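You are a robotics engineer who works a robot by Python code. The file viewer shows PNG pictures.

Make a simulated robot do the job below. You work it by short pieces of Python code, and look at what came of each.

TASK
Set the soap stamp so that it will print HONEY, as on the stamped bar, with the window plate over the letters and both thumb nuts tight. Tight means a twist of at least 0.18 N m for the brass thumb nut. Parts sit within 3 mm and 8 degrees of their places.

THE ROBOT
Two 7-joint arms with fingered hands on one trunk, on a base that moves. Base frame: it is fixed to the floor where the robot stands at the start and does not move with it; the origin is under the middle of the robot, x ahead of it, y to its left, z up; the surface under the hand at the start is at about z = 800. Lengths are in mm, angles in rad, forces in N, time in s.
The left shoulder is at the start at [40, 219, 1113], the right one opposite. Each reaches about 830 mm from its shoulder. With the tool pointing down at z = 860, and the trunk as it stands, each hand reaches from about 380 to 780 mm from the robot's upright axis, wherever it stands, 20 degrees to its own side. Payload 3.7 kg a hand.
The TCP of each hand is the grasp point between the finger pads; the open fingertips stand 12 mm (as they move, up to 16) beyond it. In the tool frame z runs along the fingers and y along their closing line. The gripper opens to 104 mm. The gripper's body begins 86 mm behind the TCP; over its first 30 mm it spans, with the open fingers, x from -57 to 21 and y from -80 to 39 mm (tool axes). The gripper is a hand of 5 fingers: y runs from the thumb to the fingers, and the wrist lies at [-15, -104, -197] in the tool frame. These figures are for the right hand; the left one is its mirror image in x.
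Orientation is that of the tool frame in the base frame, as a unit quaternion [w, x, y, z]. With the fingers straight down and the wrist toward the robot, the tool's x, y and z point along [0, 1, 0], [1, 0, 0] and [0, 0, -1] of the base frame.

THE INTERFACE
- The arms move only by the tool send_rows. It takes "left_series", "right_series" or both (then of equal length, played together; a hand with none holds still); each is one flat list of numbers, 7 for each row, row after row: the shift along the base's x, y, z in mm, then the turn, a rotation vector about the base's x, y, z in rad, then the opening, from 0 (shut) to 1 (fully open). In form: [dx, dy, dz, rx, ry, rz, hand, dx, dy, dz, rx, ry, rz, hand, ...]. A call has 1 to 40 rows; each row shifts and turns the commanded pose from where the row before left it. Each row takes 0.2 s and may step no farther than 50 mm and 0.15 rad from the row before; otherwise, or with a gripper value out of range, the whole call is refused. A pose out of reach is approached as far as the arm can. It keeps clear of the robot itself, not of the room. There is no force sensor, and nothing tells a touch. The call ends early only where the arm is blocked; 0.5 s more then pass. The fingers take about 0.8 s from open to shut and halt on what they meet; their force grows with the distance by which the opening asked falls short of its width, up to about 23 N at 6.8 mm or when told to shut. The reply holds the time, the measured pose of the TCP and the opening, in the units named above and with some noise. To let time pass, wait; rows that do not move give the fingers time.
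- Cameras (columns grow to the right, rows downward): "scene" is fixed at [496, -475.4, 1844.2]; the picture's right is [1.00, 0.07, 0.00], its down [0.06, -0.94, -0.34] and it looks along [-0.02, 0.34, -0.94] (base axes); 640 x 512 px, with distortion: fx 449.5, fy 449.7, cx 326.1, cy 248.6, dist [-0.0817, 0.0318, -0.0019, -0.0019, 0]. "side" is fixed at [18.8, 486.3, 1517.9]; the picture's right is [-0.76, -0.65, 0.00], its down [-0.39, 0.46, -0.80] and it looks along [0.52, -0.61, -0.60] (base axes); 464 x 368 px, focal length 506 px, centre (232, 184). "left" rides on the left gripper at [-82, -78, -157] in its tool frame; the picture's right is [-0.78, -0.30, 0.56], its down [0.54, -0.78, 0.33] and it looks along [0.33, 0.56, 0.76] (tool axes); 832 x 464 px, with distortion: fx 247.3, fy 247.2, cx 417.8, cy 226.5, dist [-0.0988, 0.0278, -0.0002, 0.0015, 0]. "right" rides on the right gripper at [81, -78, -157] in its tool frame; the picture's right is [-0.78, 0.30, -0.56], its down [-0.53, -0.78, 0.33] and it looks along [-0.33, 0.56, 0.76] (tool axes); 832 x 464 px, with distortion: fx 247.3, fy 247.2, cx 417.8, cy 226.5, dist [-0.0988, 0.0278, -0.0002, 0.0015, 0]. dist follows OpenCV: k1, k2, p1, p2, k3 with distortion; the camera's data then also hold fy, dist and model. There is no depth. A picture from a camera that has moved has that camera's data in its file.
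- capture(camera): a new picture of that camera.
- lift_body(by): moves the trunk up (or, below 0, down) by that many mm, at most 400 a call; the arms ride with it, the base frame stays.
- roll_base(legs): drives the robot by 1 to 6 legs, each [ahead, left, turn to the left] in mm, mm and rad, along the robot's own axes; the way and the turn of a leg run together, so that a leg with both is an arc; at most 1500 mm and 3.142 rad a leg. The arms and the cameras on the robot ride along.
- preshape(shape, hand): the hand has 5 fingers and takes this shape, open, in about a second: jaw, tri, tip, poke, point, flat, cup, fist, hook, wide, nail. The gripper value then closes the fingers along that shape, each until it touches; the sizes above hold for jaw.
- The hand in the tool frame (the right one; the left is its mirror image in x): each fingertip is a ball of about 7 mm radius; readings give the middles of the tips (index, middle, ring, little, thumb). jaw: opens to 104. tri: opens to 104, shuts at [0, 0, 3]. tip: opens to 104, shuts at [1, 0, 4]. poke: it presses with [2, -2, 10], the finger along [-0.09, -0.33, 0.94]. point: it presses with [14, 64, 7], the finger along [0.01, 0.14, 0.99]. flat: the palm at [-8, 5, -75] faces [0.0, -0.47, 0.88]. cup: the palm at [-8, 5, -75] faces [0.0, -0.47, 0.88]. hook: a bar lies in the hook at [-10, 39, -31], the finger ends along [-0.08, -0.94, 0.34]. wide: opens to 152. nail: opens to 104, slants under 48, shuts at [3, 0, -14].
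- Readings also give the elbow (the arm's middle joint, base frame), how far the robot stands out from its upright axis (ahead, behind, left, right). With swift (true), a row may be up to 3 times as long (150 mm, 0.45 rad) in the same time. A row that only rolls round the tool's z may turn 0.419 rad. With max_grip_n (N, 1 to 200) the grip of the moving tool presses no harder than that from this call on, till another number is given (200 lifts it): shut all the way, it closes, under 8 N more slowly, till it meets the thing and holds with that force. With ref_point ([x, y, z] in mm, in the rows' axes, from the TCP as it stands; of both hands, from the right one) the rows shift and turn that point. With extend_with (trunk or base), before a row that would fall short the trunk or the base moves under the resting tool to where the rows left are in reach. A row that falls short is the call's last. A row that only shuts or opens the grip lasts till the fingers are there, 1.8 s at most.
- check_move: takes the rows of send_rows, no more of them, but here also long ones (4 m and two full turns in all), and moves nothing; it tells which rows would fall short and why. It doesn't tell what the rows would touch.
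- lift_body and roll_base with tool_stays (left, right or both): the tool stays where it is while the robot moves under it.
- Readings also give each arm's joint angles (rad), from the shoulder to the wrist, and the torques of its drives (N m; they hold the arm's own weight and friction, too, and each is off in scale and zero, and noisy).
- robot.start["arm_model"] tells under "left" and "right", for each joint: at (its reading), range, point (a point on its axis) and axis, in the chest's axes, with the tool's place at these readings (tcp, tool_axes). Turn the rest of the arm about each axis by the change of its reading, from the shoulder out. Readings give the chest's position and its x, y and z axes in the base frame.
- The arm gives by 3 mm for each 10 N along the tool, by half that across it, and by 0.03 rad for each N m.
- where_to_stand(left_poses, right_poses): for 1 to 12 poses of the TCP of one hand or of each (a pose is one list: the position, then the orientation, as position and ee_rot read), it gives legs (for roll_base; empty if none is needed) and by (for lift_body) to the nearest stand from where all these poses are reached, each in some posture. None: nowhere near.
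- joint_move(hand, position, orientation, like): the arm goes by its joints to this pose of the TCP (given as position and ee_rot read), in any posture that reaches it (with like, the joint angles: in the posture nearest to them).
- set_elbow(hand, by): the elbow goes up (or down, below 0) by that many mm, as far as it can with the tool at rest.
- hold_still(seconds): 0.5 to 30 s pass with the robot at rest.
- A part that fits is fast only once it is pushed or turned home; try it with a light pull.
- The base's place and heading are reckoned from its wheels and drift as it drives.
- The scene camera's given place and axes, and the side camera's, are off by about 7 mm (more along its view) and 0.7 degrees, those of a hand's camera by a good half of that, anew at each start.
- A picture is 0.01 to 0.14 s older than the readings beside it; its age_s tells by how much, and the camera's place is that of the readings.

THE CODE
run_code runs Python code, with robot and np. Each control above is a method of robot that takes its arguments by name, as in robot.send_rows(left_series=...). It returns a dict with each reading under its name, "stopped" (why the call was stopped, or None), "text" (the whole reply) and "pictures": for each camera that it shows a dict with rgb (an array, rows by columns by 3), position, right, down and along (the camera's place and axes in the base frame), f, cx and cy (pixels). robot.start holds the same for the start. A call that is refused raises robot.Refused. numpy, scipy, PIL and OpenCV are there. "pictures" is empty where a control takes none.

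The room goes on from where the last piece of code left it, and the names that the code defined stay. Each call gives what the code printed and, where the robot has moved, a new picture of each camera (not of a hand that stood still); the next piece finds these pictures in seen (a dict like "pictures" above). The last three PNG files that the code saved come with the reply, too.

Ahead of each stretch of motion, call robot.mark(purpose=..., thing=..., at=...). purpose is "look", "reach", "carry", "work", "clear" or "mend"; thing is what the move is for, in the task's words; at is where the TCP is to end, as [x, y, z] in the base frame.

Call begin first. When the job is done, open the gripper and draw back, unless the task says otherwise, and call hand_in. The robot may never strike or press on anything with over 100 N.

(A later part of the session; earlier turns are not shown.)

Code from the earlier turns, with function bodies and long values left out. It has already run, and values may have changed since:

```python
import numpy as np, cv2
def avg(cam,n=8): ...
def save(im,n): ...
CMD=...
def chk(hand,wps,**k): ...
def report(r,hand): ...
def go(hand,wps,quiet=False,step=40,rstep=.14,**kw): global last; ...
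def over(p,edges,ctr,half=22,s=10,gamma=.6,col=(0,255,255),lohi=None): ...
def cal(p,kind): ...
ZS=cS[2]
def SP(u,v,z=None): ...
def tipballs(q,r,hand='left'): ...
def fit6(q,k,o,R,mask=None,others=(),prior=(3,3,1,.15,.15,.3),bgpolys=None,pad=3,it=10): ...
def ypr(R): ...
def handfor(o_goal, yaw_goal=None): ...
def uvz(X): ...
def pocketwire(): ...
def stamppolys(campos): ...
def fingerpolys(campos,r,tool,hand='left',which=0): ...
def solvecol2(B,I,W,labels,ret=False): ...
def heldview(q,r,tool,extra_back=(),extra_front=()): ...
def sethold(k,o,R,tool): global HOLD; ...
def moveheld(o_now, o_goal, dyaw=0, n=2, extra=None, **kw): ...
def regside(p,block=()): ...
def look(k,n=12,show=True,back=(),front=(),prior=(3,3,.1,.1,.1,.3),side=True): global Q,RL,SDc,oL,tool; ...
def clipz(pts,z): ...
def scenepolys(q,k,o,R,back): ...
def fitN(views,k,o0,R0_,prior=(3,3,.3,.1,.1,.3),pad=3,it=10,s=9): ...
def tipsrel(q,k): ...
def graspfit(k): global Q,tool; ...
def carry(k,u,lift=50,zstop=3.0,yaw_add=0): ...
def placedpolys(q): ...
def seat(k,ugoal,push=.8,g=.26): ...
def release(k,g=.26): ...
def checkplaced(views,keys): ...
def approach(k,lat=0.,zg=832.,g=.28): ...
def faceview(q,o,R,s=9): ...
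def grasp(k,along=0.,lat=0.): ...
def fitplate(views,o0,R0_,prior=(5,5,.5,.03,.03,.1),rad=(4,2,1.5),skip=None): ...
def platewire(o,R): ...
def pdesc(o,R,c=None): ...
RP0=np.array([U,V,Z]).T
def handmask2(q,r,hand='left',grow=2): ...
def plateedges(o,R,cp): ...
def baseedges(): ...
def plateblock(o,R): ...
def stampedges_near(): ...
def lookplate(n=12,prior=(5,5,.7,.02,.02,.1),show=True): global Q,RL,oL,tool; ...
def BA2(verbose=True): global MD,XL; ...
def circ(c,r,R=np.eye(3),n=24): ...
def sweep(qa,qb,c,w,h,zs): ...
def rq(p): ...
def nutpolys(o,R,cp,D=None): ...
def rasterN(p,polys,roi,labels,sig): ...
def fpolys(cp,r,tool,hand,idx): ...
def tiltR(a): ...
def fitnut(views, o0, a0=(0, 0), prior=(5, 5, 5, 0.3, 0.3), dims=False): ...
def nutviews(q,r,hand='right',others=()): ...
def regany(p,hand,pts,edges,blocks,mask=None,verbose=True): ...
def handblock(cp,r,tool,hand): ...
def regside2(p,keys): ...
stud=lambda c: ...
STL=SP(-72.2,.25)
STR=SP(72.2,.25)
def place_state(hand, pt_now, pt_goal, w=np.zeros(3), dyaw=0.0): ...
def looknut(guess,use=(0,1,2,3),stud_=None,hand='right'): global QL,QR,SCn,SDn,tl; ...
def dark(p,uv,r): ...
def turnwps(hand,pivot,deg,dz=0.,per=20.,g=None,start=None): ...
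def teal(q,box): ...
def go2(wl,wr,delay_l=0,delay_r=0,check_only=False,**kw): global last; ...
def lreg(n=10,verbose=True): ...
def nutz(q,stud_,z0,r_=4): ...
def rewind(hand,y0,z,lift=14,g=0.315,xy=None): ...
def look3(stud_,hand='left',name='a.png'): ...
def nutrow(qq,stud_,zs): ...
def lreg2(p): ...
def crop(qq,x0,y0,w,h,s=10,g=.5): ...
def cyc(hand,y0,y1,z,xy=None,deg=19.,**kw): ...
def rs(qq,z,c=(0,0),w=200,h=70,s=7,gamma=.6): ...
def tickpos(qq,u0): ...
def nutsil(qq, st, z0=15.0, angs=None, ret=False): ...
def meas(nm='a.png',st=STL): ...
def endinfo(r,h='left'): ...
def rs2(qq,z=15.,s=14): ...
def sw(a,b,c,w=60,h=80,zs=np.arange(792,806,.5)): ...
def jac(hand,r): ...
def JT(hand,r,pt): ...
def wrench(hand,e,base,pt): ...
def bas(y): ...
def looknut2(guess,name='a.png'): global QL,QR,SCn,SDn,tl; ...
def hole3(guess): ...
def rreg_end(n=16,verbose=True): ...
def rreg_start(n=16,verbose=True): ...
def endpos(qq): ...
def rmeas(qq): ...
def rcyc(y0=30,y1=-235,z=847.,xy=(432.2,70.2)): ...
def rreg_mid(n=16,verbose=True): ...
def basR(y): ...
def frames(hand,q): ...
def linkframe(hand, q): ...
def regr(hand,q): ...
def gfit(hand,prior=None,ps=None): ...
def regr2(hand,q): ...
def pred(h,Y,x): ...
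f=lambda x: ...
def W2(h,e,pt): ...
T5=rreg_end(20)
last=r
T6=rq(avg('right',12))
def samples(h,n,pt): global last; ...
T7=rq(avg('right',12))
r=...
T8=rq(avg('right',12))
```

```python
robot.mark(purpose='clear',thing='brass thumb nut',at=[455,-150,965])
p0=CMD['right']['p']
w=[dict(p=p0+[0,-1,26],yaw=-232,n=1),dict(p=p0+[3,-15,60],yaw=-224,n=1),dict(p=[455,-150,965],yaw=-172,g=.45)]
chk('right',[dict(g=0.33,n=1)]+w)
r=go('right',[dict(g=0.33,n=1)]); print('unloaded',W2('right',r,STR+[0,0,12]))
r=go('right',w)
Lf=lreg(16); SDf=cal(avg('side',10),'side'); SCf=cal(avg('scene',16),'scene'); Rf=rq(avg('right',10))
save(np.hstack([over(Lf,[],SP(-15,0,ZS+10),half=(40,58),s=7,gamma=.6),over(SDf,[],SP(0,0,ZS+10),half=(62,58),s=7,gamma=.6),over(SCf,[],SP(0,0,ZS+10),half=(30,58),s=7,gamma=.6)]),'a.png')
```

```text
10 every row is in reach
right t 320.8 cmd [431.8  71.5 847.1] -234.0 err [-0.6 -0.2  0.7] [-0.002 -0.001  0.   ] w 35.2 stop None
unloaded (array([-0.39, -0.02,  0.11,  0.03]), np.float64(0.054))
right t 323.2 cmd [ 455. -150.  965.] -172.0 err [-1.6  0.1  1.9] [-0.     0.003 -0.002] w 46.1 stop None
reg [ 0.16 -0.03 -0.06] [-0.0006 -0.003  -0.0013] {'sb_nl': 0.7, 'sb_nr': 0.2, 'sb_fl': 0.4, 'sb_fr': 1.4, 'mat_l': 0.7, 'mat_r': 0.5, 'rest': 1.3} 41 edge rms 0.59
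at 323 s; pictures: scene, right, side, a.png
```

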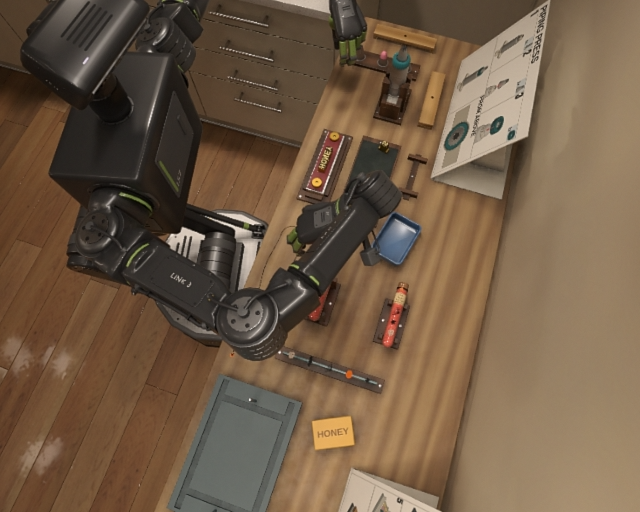

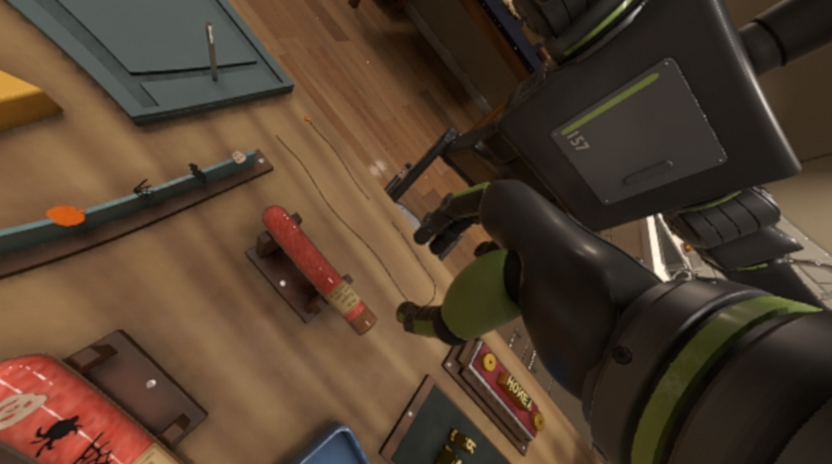

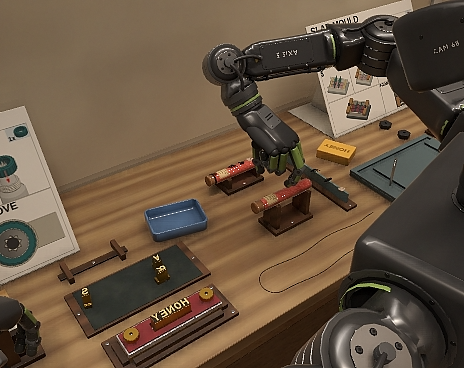

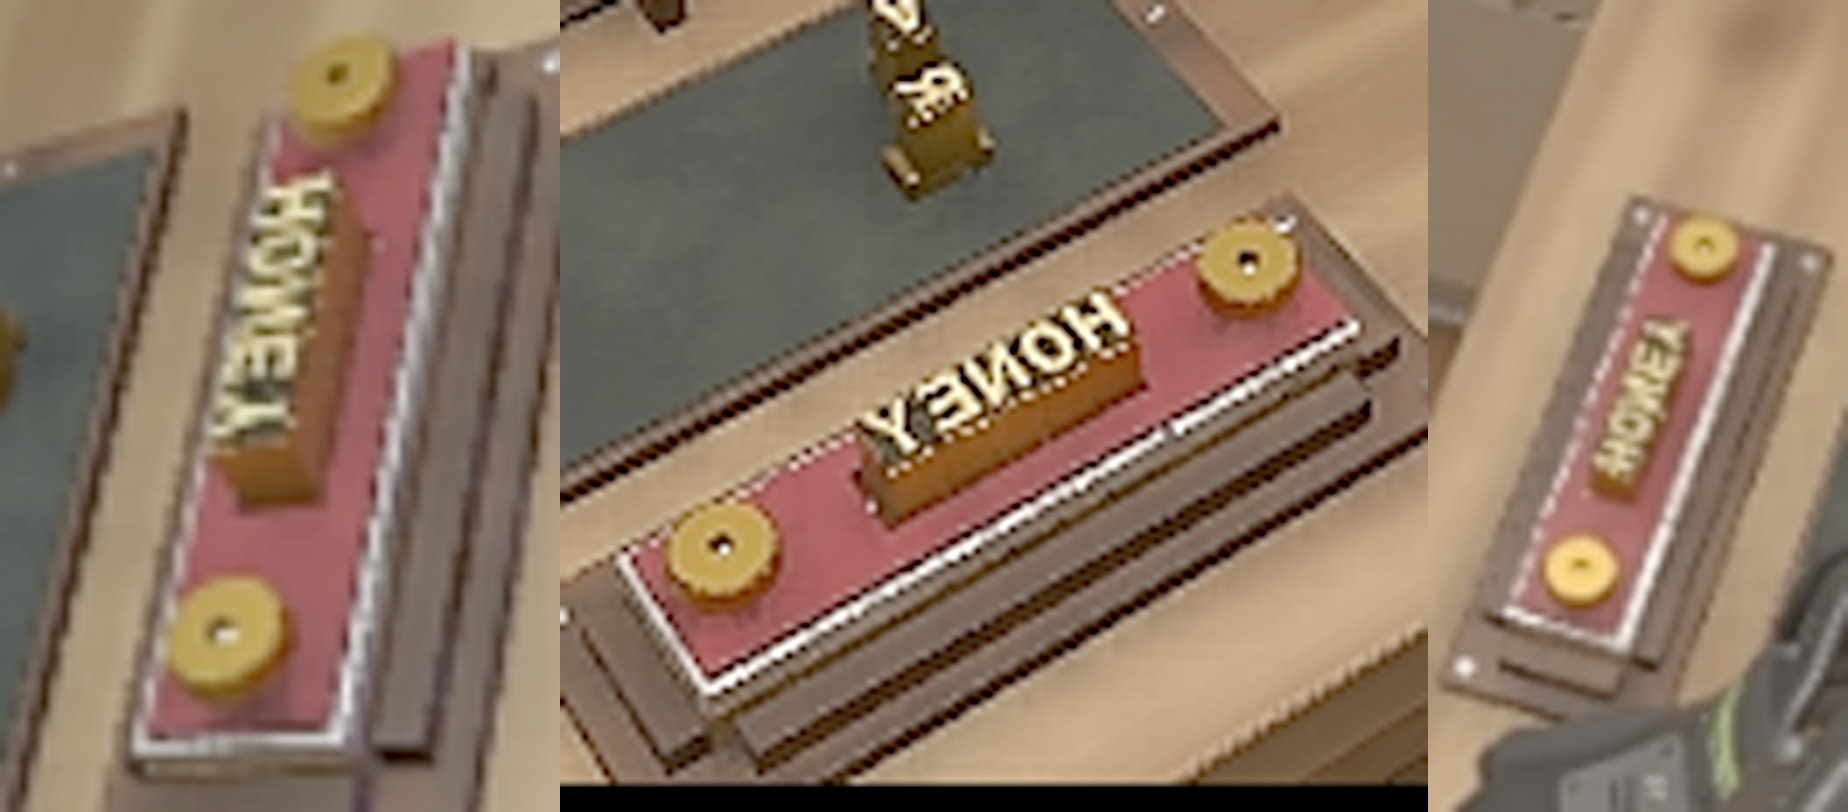

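```python
for st in(STL,STR):
    o,a,e,_,_=fitnut([(SDf,.5,[],[]),(Lf,.7,[],[]),(SCf,.6,[],[])],st+[0,0,15.8]); print('nut',uvz(o),np.degrees(a).round(1))
W=platewire(SP(0,0.25,ZS+4.6),RP0)+[np.array([SP(-35,s*8.9,ZS+21.9),SP(35.3,s*8.9,ZS+21.9)]) for s in(-1,1)]+circ(STL+[0,0,15.6],12.3)+circ(STR+[0,0,15.6],12.3)
save(np.hstack([over(Lf,W,SP(-15,0,ZS+10),half=(40,58),s=7,gamma=.6),over(SDf,W,SP(0,0,ZS+10),half=(62,58),s=7,gamma=.6)]),'a.png')
s0=robot.start['pictures']
A=np.hstack([cv2.resize(np.ascontiguousarray(p[0:512,160:560]),None,fx=1.8,fy=1.8,interpolation=cv2.INTER_CUBIC) for p in(s0['scene']['rgb'],SCf['rgb'])]); save(A,'b.png')
B=np.hstack([cv2.resize(p,None,fx=1.9,fy=1.9,interpolation=cv2.INTER_CUBIC) for p in(s0['side']['rgb'],SDf['rgb'])]); save(B,'c.png')
print(last['left_gripper_width'],last['right_gripper_width'],last['left_position'],last['right_position'])
```

```text
nut [-72.71   0.66  16.6 ] [-1.7 -5.2]
nut [71.27  0.45 16.86] [-3.2 -3.7]
39.5 46.1 [468.1, 384.5, 955.0] [453.4, -149.9, 966.9]
at 323 s; pictures: a.png, b.png, c.png
```

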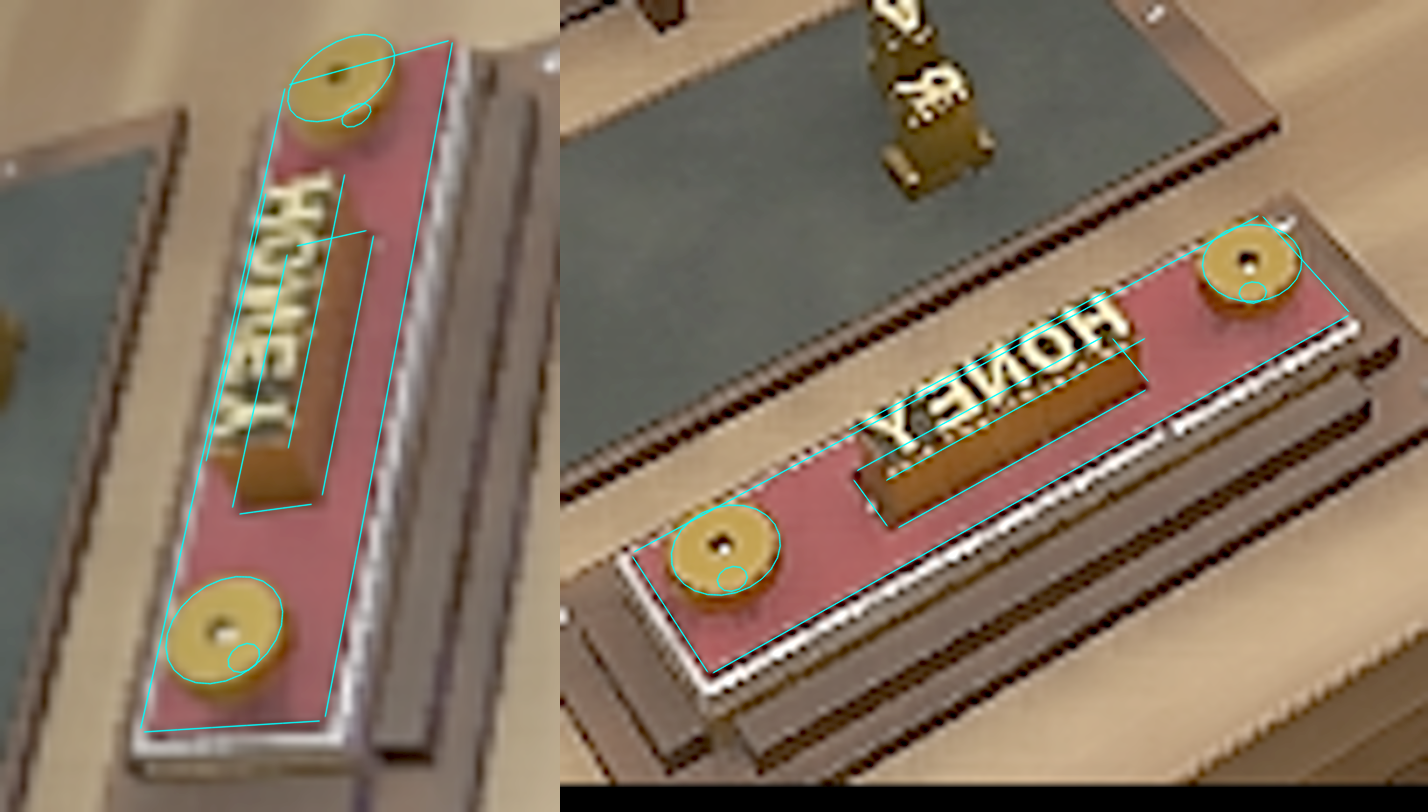

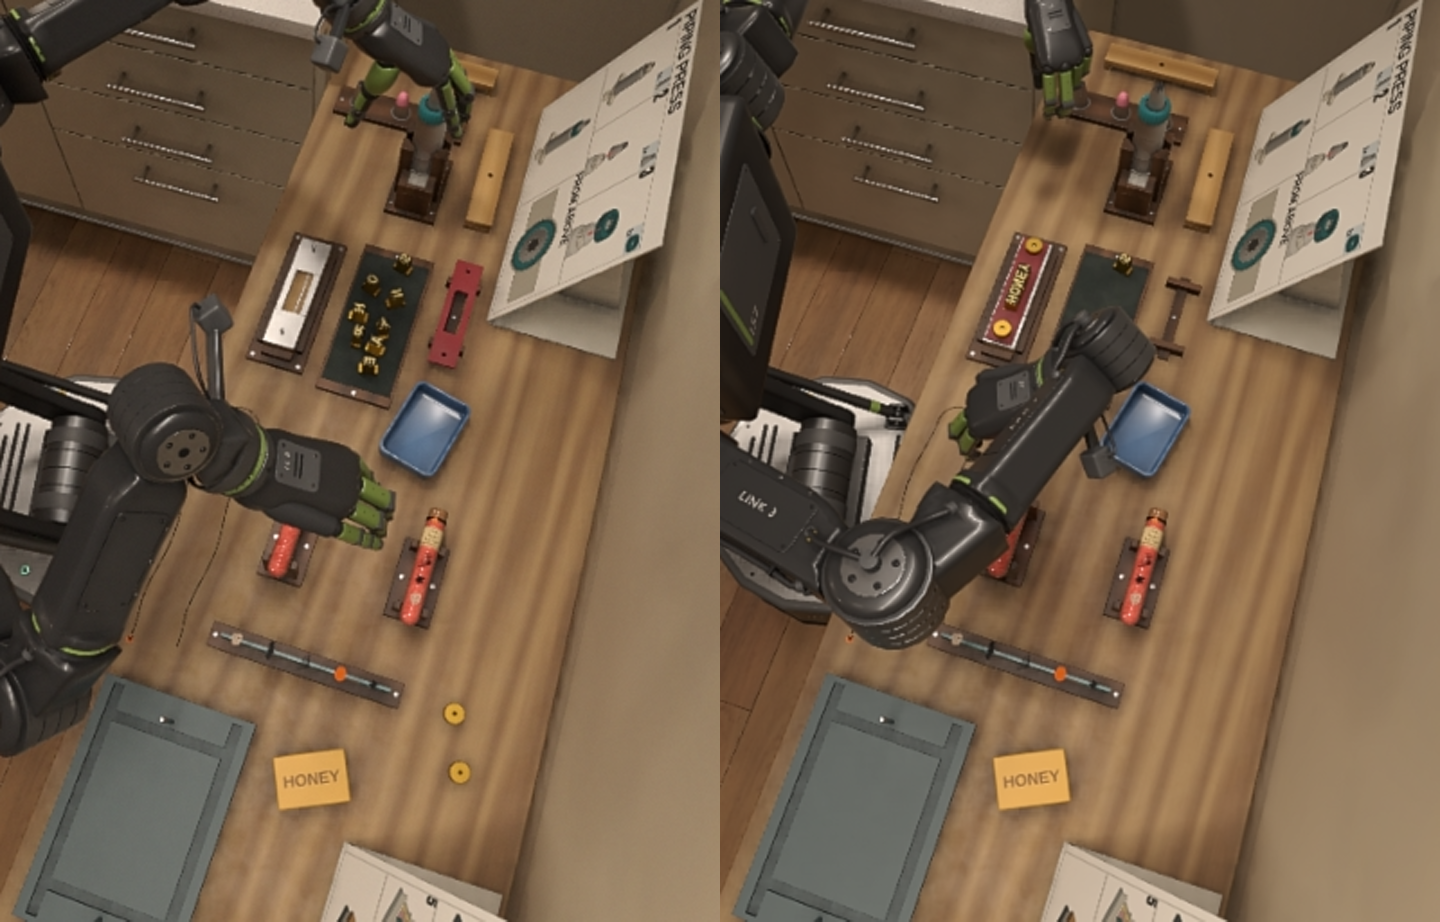

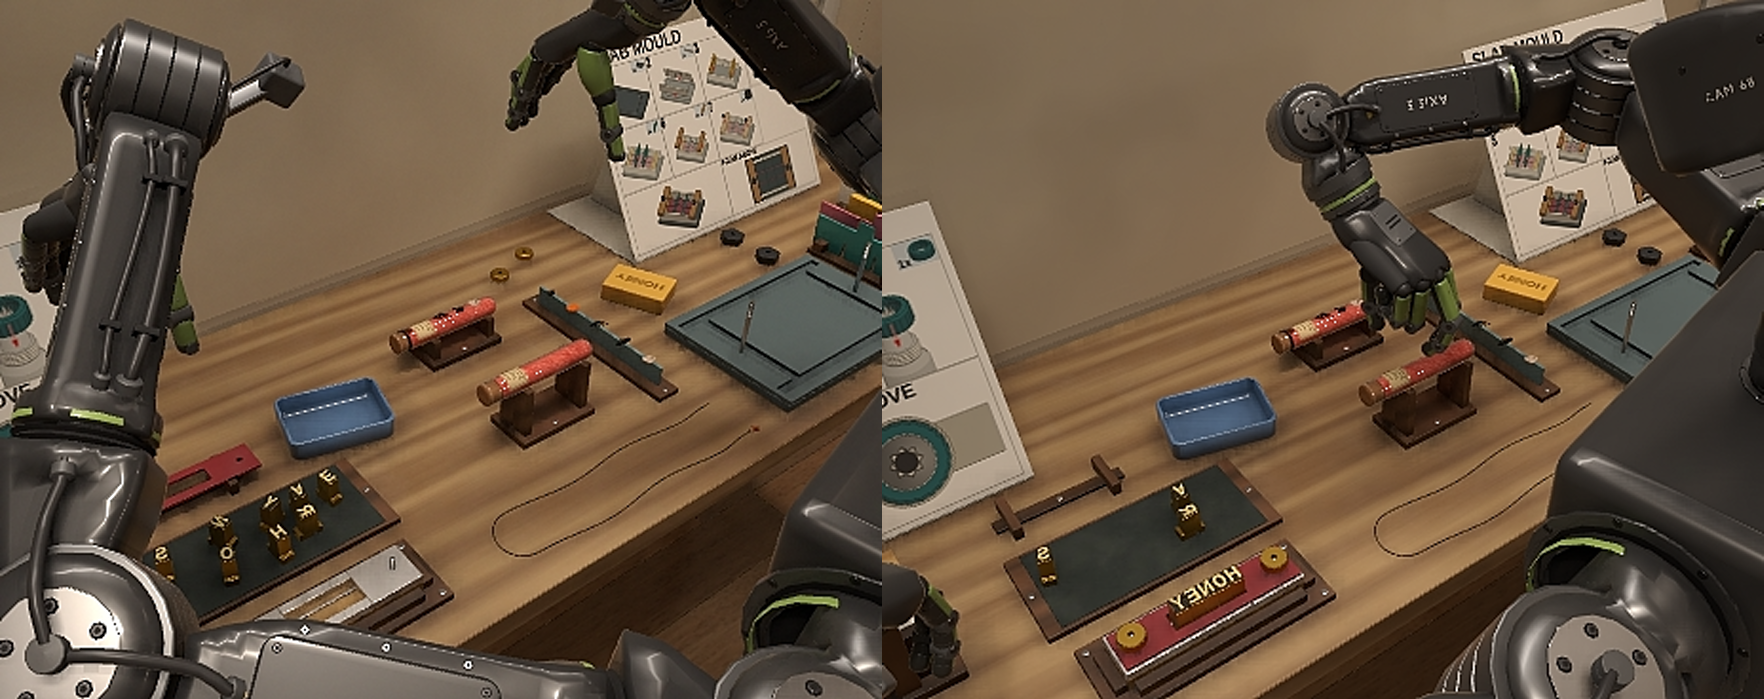

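Request:
hand_in()

```text
Handed in.
```

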